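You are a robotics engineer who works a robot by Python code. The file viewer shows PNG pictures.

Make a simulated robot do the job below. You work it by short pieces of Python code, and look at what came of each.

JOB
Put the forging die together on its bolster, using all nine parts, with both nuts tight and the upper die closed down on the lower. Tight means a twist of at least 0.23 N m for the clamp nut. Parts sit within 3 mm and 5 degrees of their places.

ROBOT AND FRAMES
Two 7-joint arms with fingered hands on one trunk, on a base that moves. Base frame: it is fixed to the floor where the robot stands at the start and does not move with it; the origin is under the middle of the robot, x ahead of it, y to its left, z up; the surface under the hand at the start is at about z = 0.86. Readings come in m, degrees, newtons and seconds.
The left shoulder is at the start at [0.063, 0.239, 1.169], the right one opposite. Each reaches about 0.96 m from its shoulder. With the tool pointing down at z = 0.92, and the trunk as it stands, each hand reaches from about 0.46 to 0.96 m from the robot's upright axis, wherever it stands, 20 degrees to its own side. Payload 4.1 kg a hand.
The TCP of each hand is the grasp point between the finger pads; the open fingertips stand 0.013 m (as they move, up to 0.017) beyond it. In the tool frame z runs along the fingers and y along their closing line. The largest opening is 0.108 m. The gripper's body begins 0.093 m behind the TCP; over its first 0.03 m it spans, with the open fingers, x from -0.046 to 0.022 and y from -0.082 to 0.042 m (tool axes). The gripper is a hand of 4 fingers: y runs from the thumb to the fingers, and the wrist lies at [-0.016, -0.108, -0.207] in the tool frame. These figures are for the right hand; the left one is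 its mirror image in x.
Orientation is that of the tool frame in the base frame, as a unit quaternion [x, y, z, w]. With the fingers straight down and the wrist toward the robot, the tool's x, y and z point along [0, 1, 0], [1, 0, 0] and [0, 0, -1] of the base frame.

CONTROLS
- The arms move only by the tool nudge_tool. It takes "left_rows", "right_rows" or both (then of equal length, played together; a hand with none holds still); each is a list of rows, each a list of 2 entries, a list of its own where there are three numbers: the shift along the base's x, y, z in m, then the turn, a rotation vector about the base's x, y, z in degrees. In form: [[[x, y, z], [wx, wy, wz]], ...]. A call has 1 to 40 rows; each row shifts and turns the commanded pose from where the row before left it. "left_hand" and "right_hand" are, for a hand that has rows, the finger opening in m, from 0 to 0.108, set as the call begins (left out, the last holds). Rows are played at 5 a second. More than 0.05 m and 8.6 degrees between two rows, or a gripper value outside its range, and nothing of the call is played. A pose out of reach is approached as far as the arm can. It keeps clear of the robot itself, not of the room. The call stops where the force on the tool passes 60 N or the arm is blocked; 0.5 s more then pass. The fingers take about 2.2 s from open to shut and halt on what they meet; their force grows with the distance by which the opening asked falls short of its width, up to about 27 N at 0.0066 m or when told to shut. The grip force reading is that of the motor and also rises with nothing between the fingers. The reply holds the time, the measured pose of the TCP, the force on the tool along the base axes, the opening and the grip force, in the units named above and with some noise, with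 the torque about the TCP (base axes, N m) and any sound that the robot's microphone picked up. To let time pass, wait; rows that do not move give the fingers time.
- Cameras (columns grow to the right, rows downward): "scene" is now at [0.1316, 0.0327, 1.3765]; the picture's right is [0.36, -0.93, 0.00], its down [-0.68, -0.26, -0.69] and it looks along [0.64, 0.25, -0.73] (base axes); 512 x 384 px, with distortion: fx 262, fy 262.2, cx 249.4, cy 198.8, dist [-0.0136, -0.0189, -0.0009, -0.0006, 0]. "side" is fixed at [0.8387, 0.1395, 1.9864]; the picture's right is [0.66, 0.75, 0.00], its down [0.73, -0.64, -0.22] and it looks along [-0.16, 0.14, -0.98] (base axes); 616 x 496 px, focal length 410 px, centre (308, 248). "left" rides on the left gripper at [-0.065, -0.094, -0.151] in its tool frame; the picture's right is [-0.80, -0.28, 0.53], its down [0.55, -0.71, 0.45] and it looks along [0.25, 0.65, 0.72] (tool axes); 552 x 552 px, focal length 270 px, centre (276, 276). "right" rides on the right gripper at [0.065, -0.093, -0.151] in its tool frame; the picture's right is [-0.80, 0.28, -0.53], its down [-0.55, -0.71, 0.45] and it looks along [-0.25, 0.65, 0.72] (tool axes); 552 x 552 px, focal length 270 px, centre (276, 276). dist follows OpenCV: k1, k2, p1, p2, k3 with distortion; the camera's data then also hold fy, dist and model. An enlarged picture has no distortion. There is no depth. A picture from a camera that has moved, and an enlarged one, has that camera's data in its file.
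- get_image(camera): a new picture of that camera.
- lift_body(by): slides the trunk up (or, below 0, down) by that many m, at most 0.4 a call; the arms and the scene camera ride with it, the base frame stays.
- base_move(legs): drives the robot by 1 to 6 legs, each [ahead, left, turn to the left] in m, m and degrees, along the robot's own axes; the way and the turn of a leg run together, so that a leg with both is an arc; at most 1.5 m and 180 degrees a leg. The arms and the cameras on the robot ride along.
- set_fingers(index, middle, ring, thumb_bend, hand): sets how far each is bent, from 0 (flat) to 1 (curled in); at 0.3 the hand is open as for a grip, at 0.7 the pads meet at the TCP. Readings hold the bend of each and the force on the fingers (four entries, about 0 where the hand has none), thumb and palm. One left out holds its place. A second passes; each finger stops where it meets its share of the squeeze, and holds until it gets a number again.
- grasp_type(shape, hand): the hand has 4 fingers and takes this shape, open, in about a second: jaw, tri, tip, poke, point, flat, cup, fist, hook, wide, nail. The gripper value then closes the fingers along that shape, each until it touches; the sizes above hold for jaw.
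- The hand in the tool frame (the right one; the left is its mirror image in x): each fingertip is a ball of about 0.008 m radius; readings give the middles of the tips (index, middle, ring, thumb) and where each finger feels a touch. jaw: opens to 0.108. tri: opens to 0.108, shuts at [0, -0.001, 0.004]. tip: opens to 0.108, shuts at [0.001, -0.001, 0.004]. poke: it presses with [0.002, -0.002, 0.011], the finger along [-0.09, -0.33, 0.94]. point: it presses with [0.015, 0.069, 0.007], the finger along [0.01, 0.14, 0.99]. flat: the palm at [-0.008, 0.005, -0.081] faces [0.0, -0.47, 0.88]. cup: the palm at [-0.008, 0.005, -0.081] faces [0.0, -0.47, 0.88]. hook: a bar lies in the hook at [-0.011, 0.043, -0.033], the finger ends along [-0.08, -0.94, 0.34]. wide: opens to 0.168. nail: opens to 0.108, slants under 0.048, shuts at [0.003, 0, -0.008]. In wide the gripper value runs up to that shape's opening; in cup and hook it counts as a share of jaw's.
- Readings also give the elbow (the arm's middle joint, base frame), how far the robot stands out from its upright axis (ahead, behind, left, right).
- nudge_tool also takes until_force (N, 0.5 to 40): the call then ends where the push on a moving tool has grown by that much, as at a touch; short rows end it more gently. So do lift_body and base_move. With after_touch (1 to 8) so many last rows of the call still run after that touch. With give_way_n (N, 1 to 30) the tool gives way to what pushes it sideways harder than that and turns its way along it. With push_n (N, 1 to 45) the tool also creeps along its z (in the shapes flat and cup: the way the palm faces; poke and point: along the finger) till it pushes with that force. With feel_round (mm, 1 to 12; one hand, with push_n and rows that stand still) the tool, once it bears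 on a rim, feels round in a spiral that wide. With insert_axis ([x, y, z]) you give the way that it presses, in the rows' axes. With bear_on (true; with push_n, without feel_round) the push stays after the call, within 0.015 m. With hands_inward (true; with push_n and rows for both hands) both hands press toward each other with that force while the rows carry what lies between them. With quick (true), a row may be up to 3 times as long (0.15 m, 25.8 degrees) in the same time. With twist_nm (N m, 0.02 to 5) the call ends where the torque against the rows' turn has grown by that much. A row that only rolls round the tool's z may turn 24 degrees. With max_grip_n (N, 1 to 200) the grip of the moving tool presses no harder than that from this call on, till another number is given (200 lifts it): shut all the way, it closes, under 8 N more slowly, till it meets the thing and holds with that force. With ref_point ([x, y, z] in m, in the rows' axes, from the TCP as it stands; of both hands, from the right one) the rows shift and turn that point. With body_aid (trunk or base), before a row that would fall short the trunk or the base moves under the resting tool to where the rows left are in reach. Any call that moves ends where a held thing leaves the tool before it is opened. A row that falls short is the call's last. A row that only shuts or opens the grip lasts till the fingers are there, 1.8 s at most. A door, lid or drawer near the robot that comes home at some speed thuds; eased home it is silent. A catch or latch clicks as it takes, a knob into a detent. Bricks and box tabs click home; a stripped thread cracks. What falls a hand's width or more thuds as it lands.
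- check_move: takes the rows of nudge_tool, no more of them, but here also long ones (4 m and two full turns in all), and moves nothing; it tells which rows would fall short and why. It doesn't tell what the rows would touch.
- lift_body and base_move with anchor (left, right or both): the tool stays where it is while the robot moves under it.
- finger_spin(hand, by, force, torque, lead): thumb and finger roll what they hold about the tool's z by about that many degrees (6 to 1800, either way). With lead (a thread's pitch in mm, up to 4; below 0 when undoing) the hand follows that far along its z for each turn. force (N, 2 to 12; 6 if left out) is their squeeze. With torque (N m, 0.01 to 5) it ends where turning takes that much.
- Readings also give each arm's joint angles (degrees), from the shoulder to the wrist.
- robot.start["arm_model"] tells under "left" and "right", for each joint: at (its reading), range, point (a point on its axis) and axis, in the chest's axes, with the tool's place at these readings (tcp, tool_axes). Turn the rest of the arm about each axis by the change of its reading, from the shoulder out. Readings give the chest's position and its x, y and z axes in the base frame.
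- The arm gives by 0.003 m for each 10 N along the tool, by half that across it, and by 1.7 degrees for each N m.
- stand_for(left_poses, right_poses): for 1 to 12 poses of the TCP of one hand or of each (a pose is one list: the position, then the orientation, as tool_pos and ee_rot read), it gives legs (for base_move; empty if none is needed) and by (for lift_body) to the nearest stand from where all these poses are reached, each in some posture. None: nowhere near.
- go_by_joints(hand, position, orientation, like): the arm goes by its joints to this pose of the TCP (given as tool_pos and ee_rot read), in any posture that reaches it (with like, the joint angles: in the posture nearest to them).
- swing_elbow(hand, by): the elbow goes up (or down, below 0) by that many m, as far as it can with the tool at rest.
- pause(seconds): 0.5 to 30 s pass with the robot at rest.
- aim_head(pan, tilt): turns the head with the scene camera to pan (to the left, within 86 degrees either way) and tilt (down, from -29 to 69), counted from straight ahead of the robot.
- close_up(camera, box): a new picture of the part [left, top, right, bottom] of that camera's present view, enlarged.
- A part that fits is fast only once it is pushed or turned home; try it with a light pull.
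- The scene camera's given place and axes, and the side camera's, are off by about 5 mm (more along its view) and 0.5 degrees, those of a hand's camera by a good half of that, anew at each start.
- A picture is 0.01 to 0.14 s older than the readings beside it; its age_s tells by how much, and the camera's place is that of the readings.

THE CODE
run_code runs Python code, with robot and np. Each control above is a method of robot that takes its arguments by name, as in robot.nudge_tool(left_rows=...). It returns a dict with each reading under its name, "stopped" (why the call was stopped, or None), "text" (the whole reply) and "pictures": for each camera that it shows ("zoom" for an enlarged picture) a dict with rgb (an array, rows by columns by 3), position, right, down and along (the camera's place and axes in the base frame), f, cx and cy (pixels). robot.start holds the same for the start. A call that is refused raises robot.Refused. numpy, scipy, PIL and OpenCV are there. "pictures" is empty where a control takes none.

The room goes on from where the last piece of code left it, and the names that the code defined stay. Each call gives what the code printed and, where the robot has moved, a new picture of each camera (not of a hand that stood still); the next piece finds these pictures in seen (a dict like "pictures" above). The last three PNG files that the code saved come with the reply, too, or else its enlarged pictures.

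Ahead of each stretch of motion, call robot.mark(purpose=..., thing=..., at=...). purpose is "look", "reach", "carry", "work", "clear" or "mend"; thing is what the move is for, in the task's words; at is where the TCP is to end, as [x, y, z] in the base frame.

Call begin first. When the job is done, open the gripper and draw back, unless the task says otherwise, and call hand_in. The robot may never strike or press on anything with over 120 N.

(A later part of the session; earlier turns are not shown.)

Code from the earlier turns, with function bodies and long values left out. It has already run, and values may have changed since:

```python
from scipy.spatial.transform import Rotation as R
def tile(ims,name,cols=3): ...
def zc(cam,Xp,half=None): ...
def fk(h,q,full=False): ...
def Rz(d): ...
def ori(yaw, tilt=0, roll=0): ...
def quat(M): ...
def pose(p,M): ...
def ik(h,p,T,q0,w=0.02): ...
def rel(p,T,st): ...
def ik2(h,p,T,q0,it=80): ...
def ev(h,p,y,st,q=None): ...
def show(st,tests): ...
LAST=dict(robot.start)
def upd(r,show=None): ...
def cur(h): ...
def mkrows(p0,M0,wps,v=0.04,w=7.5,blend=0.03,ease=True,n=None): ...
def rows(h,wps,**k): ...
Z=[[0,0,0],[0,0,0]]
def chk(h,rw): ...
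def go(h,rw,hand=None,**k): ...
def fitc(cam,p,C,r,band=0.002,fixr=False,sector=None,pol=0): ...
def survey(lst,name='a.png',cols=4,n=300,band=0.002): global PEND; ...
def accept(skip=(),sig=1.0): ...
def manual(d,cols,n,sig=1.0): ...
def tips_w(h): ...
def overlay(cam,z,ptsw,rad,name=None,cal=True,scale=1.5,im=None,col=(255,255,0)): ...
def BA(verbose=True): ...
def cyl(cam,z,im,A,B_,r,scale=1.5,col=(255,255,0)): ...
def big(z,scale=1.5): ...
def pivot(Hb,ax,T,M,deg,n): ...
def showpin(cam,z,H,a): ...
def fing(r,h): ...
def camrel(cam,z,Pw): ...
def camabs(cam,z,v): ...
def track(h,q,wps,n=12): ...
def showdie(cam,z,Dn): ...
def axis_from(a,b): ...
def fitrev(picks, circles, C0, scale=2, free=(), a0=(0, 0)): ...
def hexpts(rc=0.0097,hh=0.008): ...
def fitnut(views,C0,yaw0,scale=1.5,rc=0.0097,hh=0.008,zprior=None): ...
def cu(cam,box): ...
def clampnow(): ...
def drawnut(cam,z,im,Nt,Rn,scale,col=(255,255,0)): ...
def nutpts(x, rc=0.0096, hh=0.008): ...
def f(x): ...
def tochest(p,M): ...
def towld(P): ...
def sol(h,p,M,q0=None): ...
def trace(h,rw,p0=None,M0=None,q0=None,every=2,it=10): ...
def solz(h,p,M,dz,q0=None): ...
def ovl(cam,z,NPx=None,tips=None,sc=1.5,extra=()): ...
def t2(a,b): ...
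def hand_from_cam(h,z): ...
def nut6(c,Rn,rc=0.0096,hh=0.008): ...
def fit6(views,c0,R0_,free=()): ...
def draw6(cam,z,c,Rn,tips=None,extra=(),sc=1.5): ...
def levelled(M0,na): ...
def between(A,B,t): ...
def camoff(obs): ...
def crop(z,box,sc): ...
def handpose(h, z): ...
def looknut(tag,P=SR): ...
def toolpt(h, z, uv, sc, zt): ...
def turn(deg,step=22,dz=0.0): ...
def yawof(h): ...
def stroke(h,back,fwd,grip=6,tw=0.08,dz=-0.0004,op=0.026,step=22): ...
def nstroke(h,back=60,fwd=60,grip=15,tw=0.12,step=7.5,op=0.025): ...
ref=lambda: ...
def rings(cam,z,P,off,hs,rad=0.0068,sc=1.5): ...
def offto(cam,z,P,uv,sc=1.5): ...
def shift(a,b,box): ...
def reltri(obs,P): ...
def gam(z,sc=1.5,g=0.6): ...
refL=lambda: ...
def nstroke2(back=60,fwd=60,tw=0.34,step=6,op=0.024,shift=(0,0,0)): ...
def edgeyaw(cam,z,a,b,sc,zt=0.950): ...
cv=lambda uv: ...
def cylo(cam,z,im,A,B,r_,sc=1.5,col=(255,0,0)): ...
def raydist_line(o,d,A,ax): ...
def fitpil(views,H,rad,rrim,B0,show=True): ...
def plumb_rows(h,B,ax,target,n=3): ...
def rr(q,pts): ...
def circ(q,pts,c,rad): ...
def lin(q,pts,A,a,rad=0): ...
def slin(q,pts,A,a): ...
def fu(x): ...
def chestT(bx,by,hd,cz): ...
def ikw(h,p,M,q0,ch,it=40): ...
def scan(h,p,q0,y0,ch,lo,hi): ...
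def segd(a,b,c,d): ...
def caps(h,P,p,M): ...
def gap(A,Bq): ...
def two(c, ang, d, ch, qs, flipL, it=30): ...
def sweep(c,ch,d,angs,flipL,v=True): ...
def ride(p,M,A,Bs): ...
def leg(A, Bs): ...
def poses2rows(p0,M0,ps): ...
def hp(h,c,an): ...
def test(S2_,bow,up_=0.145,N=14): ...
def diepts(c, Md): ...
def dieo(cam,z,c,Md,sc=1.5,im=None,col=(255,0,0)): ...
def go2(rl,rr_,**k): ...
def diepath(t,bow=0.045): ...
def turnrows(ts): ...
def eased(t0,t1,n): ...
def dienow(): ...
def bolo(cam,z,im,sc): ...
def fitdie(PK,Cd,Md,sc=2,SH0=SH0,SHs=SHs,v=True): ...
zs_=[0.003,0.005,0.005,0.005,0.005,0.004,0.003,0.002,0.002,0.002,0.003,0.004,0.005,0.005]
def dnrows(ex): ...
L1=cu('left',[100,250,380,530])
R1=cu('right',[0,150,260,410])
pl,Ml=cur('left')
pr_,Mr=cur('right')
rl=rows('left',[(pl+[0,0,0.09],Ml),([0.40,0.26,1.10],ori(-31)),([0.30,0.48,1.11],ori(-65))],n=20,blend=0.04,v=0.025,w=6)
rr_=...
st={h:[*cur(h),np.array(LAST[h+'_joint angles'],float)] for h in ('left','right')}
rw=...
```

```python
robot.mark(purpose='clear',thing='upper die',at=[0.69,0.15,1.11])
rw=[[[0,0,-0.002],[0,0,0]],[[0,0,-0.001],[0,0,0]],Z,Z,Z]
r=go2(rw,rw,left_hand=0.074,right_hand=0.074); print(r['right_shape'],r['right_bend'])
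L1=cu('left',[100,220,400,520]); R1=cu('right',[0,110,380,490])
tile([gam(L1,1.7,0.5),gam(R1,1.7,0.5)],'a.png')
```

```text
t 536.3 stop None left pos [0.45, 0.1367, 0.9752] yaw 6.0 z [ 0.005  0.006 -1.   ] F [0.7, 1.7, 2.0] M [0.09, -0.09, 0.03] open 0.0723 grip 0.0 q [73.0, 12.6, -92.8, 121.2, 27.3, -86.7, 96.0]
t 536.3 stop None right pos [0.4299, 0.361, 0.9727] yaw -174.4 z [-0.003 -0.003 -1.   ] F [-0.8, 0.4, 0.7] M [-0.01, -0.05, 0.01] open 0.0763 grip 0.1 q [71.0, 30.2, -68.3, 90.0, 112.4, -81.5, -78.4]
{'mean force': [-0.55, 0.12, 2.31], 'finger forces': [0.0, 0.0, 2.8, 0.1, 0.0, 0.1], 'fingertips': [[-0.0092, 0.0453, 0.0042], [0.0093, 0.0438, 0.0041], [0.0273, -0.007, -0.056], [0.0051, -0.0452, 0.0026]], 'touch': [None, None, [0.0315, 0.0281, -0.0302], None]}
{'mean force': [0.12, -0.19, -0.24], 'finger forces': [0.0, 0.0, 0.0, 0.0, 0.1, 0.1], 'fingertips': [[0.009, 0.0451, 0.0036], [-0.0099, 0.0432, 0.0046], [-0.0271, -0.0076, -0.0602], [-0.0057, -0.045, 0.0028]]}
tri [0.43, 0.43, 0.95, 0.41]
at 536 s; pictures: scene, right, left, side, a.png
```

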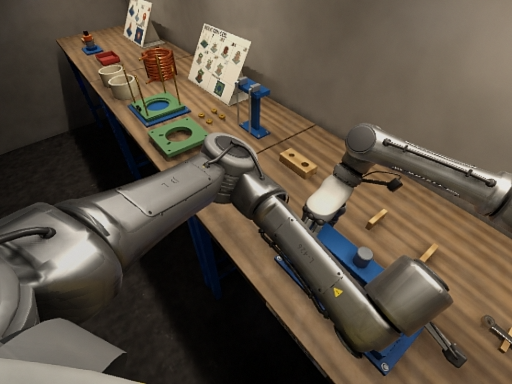

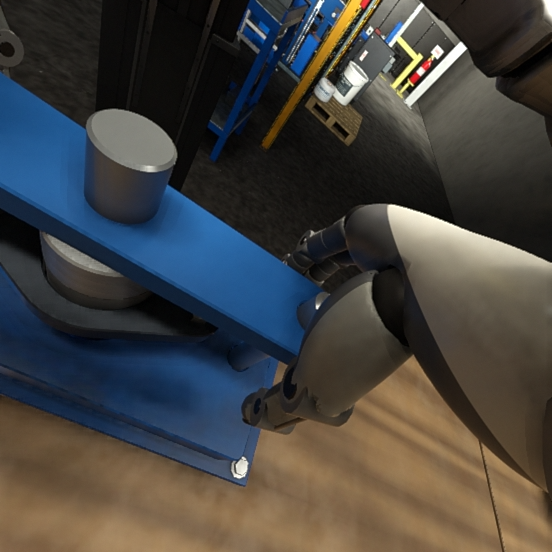

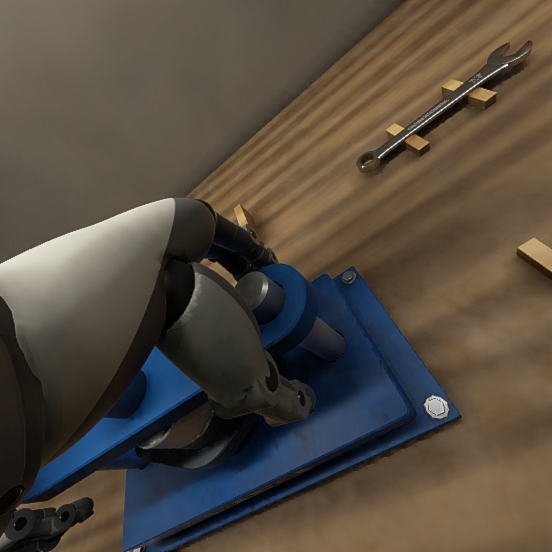

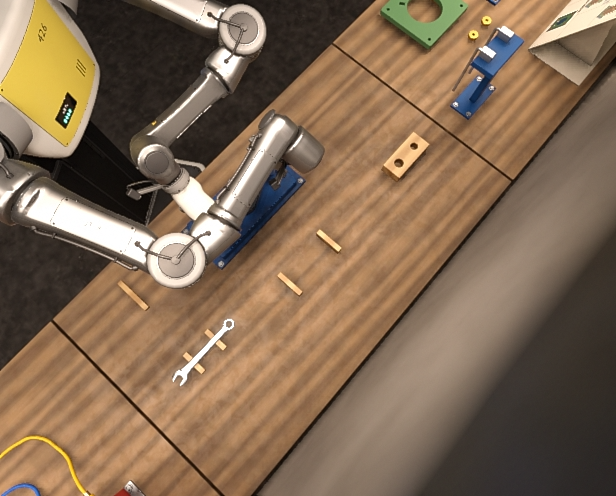

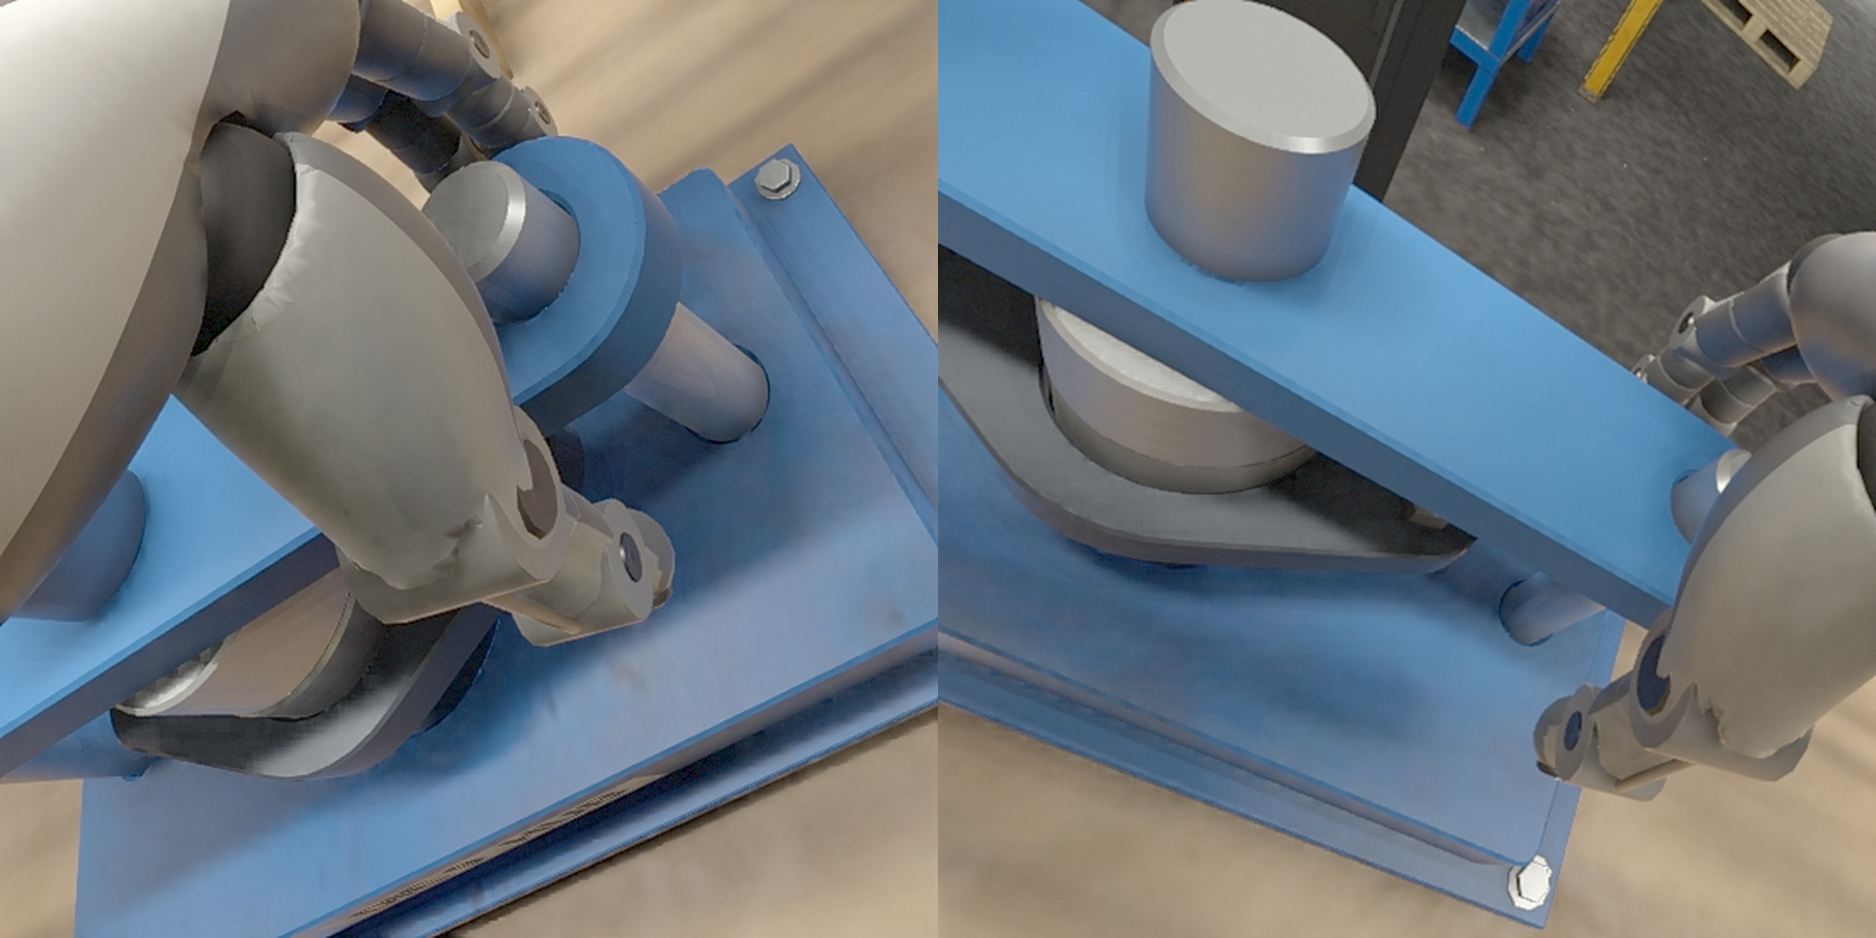

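```python
pl,Ml=cur('left'); pr_,Mr=cur('right')
rl=rows('left',[(pl+[0,0,0.095],Ml),([0.40,0.26,1.10],ori(-31)),([0.28,0.52,1.12],ori(-68))],n=22,blend=0.035,v=0.025,w=6)
rr_=rows('right',[(pr_+[0,0,0.095],Mr),([0.57,0.38,1.10],ori(152)),([0.70,0.08,1.12],ori(92))],n=22,blend=0.035,v=0.025,w=6)
t_=robot.check_move(left_rows=rl,right_rows=rr_)['text']; print(t_[:100])
assert t_.startswith('every row')
r=go2(rl,rr_)
CF=np.array([0.43975,0.24805,0.9868]); MF_=Rz(186.97)
zb=zc('side',CF,half=85); zs=zc('scene',CF-[0,0,.02],half=100)
gam(zb,1.6,0.8).save('a.png'); gam(zs,2.2,0.7).save('b.png')
```

```text
every row is in reach
left fingertips at the last pose, as now bent (base frame): [[0.289, 0.474, 1.
t 541.9 stop None left pos [0.2805, 0.519, 1.1172] yaw -68.1 z [-0.006 -0.001 -1.   ] F [0.0, 0.3, 0.2] M [-0.04, -0.05, -0.02] open 0.0723 grip 0.0 q [73.5, 75.8, -67.0, 116.1, 126.3, -65.2, -57.8]
t 541.9 stop None right pos [0.7006, 0.0796, 1.1201] yaw 91.7 z [ 0.002 -0.004 -1.   ] F [0.5, 0.5, 0.2] M [0.01, -0.01, -0.02] open 0.0766 grip 0.2 q [57.4, 91.5, -57.8, 114.5, 108.9, -48.5, -21.7]
{'finger forces': [0.0, 0.1, 0.1, 0.0, 0.0, 0.0], 'fingertips': [[-0.0092, 0.0453, 0.0042], [0.0093, 0.0438, 0.0041], [0.0258, -0.0073, -0.0601], [0.0051, -0.0452, 0.0026]]}
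{'finger forces': [0.0, 0.0, 0.0, 0.0, 0.0, 0.0], 'fingertips': [[0.009, 0.0451, 0.0036], [-0.0099, 0.0432, 0.0046], [-0.0271, -0.0076, -0.0602], [-0.0057, -0.045, 0.0028]]}
at 542 s; pictures: scene, right, left, side, a.png, b.png
```

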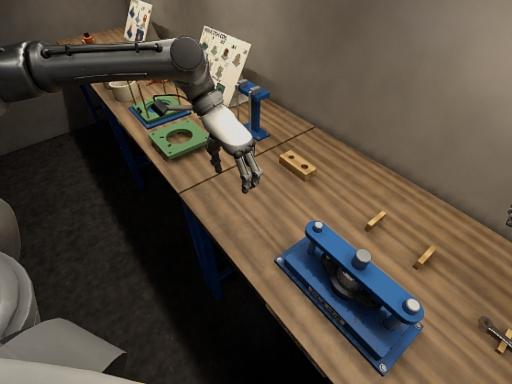

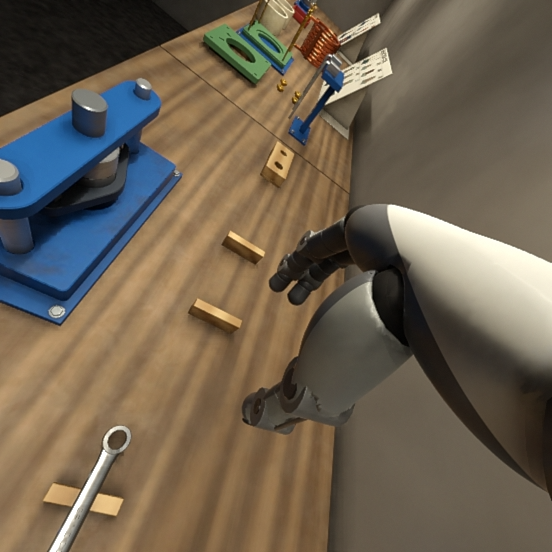

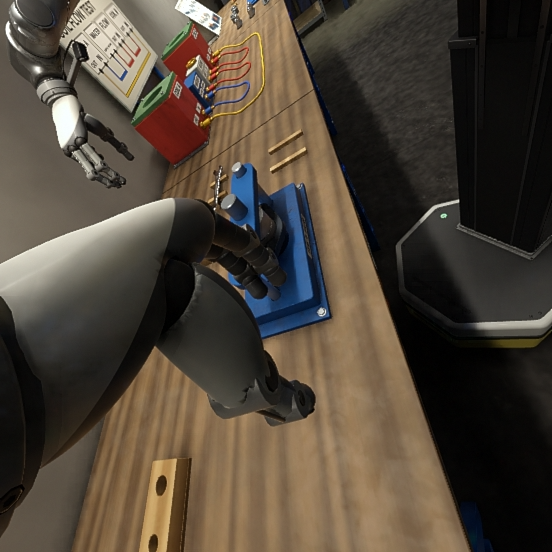

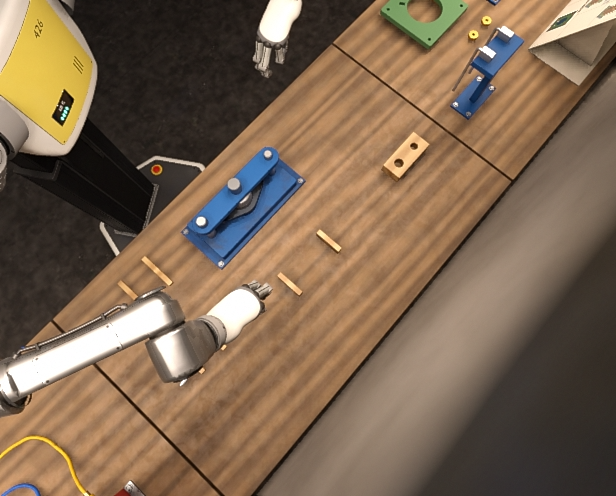

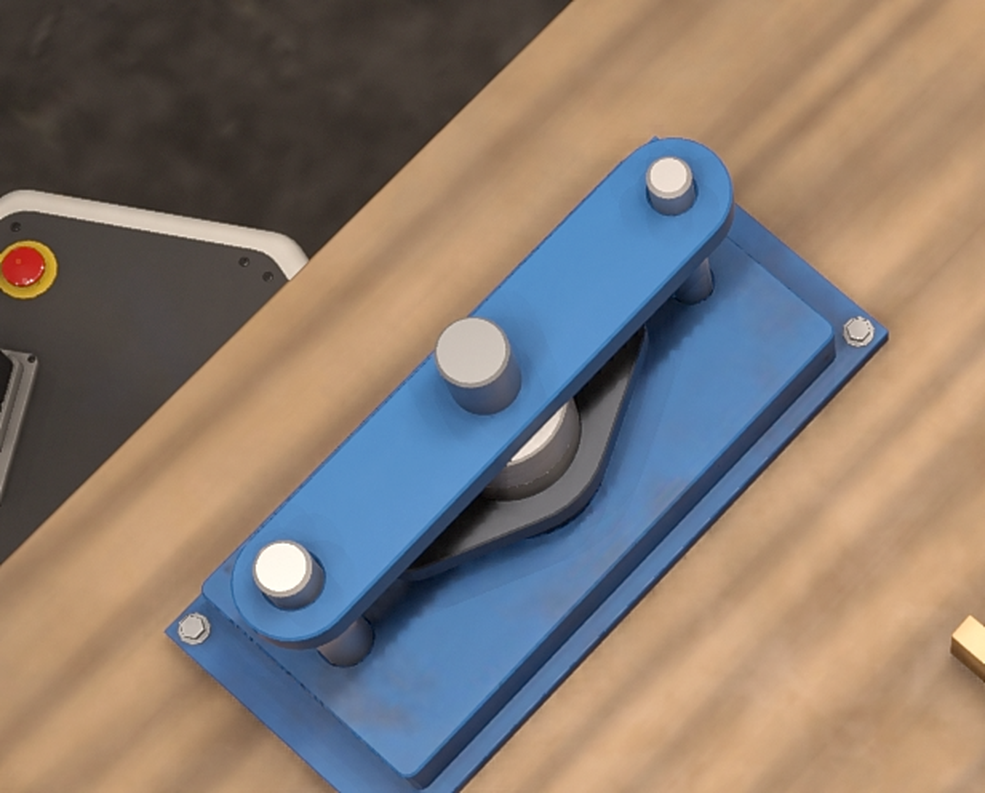

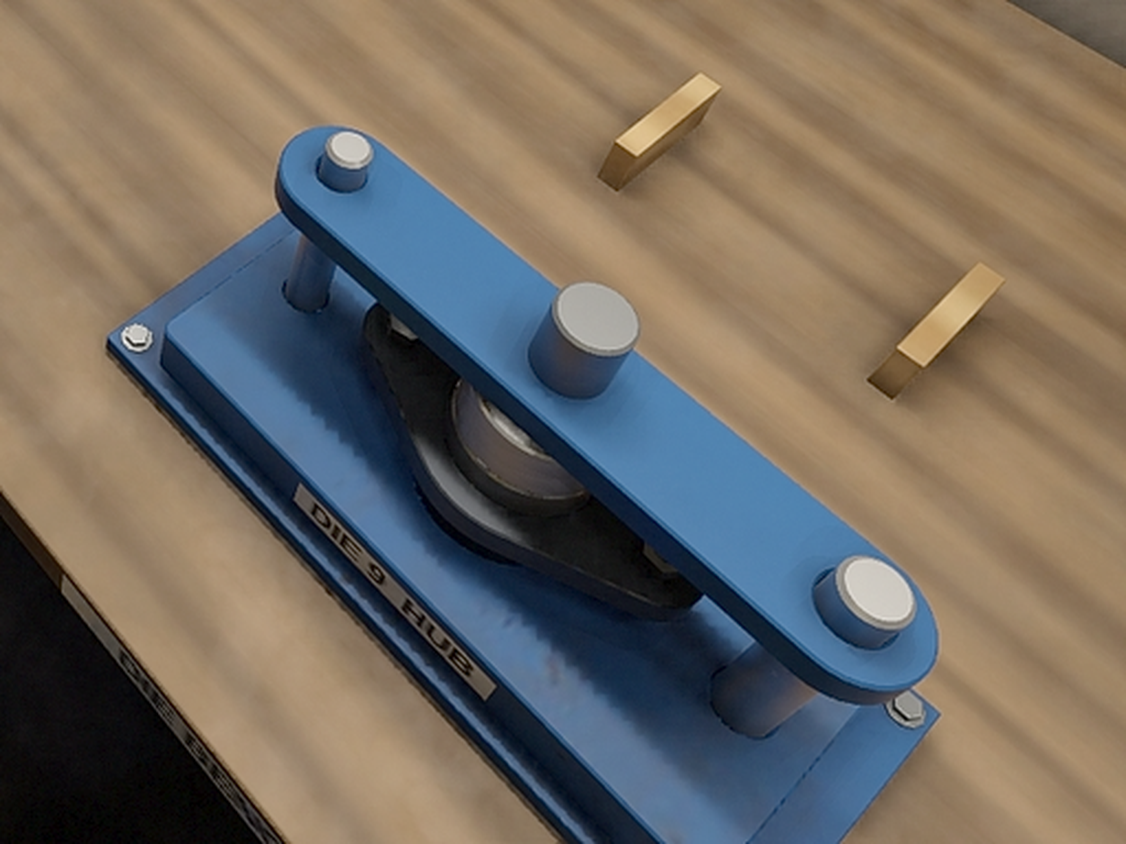

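```python
zr=zc('right',[0.44,0.248,0.965],half=50); zl=zc('left',[0.44,0.248,0.965],half=46); zs=zc('scene',[0.44,0.248,0.96],half=43)
tile([gam(zr,1.15,0.5),gam(zl,1.15,0.5),gam(zs,1.3,0.5)],'a.png')
s0=robot.start['pictures']['side']; s1=robot.get_image(camera='side')['pictures']['side']
tile([gam(s0,1.5,0.9),gam(s1,1.5,0.9)],'b.png')
zb=zc('side',CF+[0,0,.02],half=75); dieo('side',zb,CF,MF_,1.8).save('c.png')
```

```text
at 542 s; pictures: a.png, b.png, c.png
```

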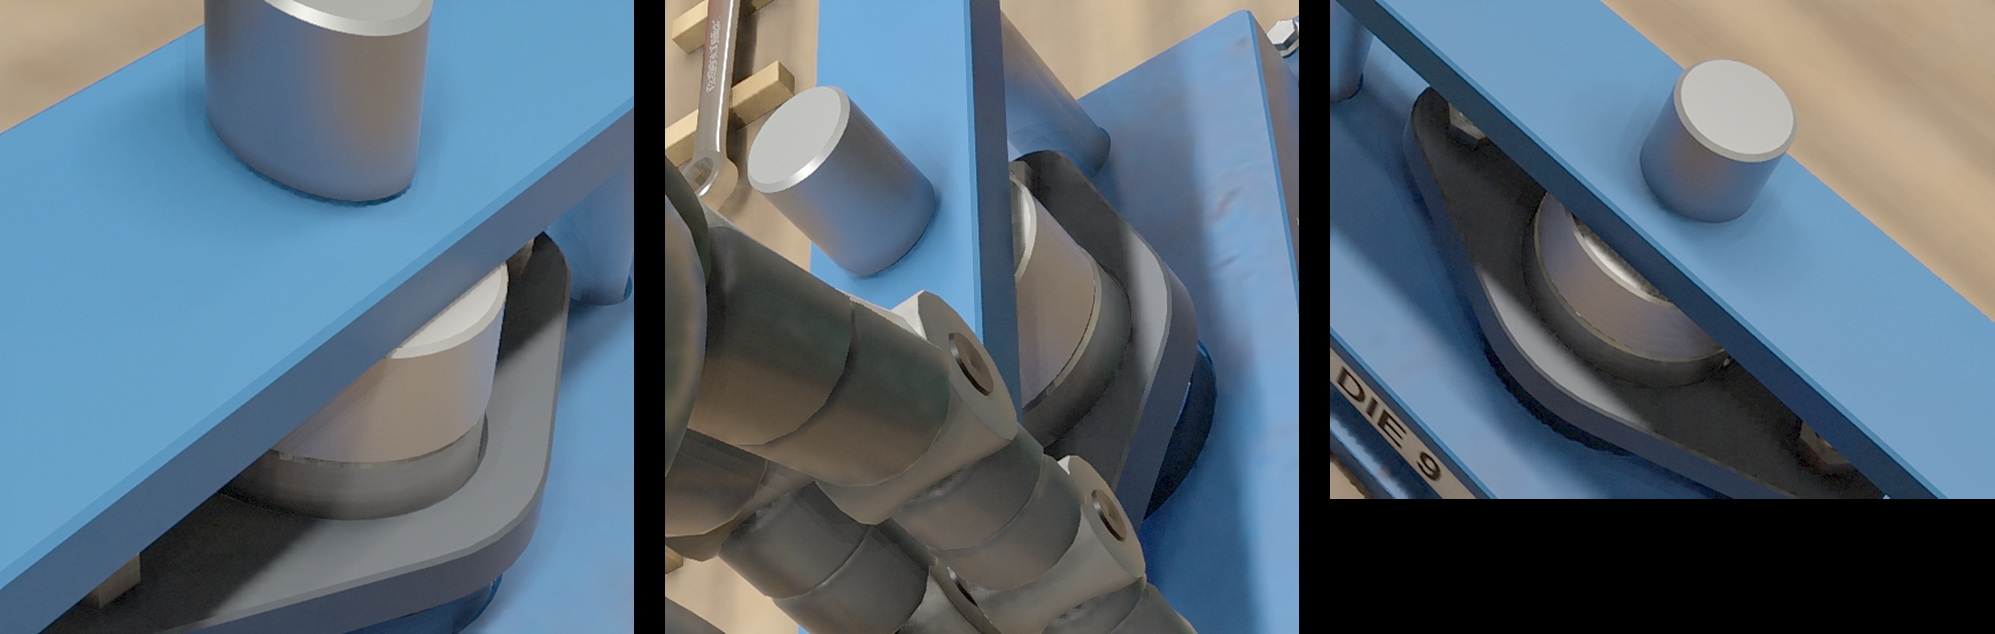

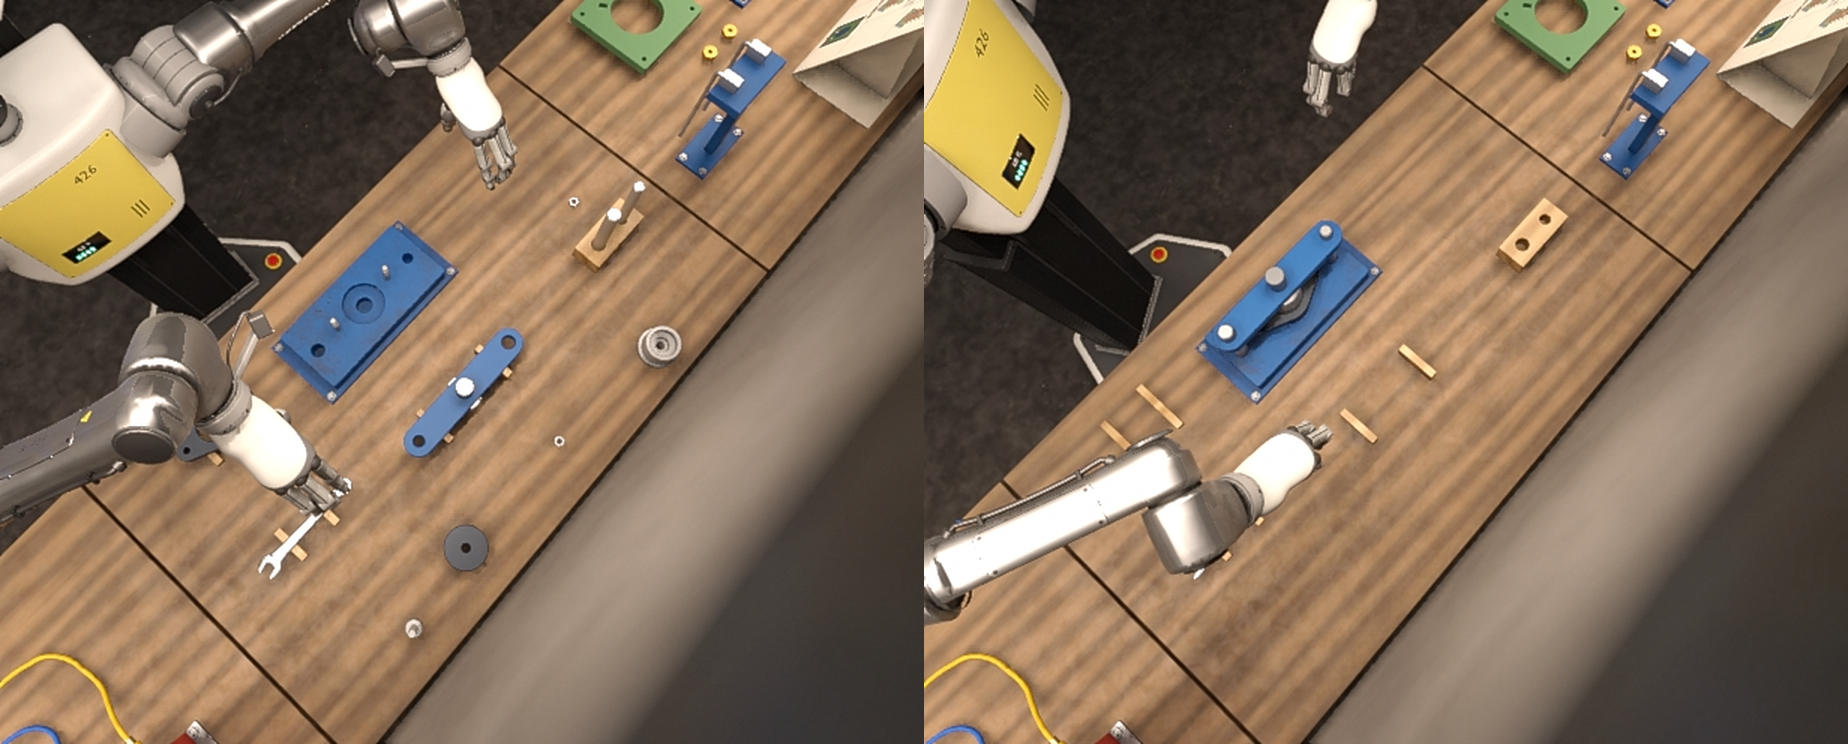

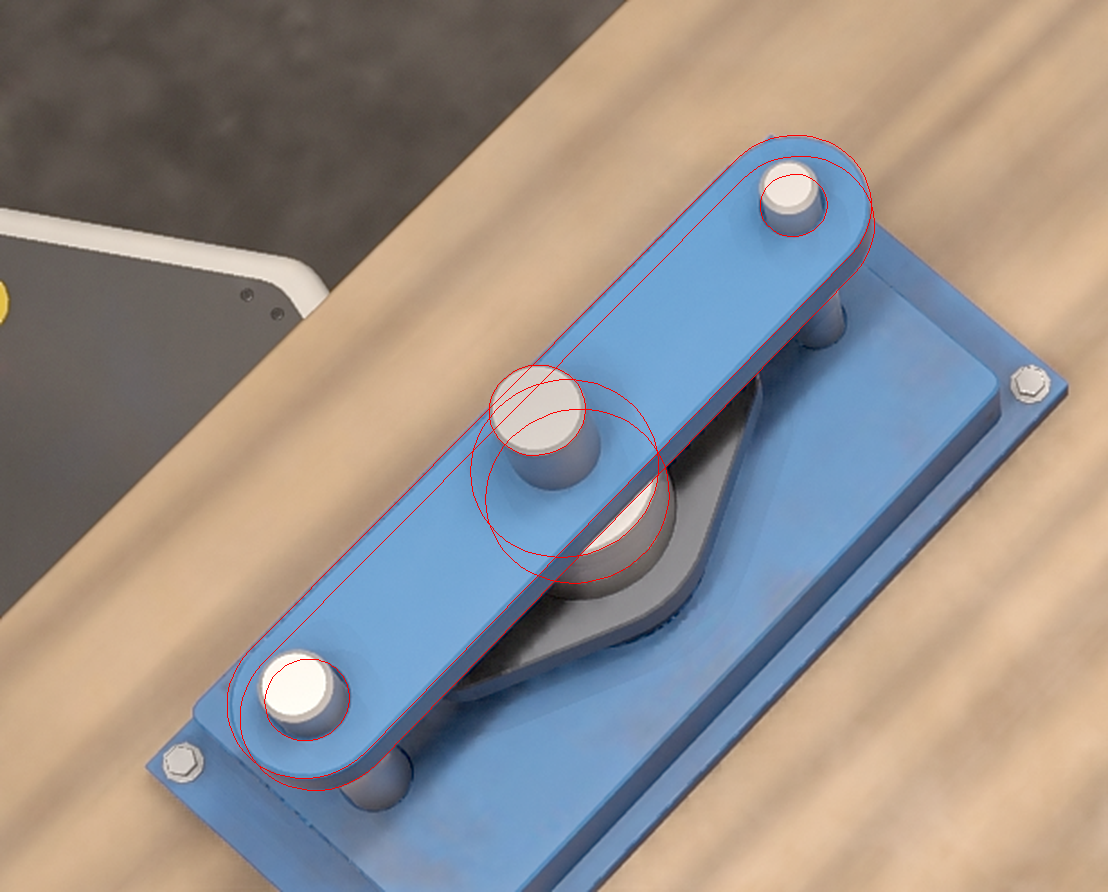

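Request:
hand_in()

```text
Handed in.
```

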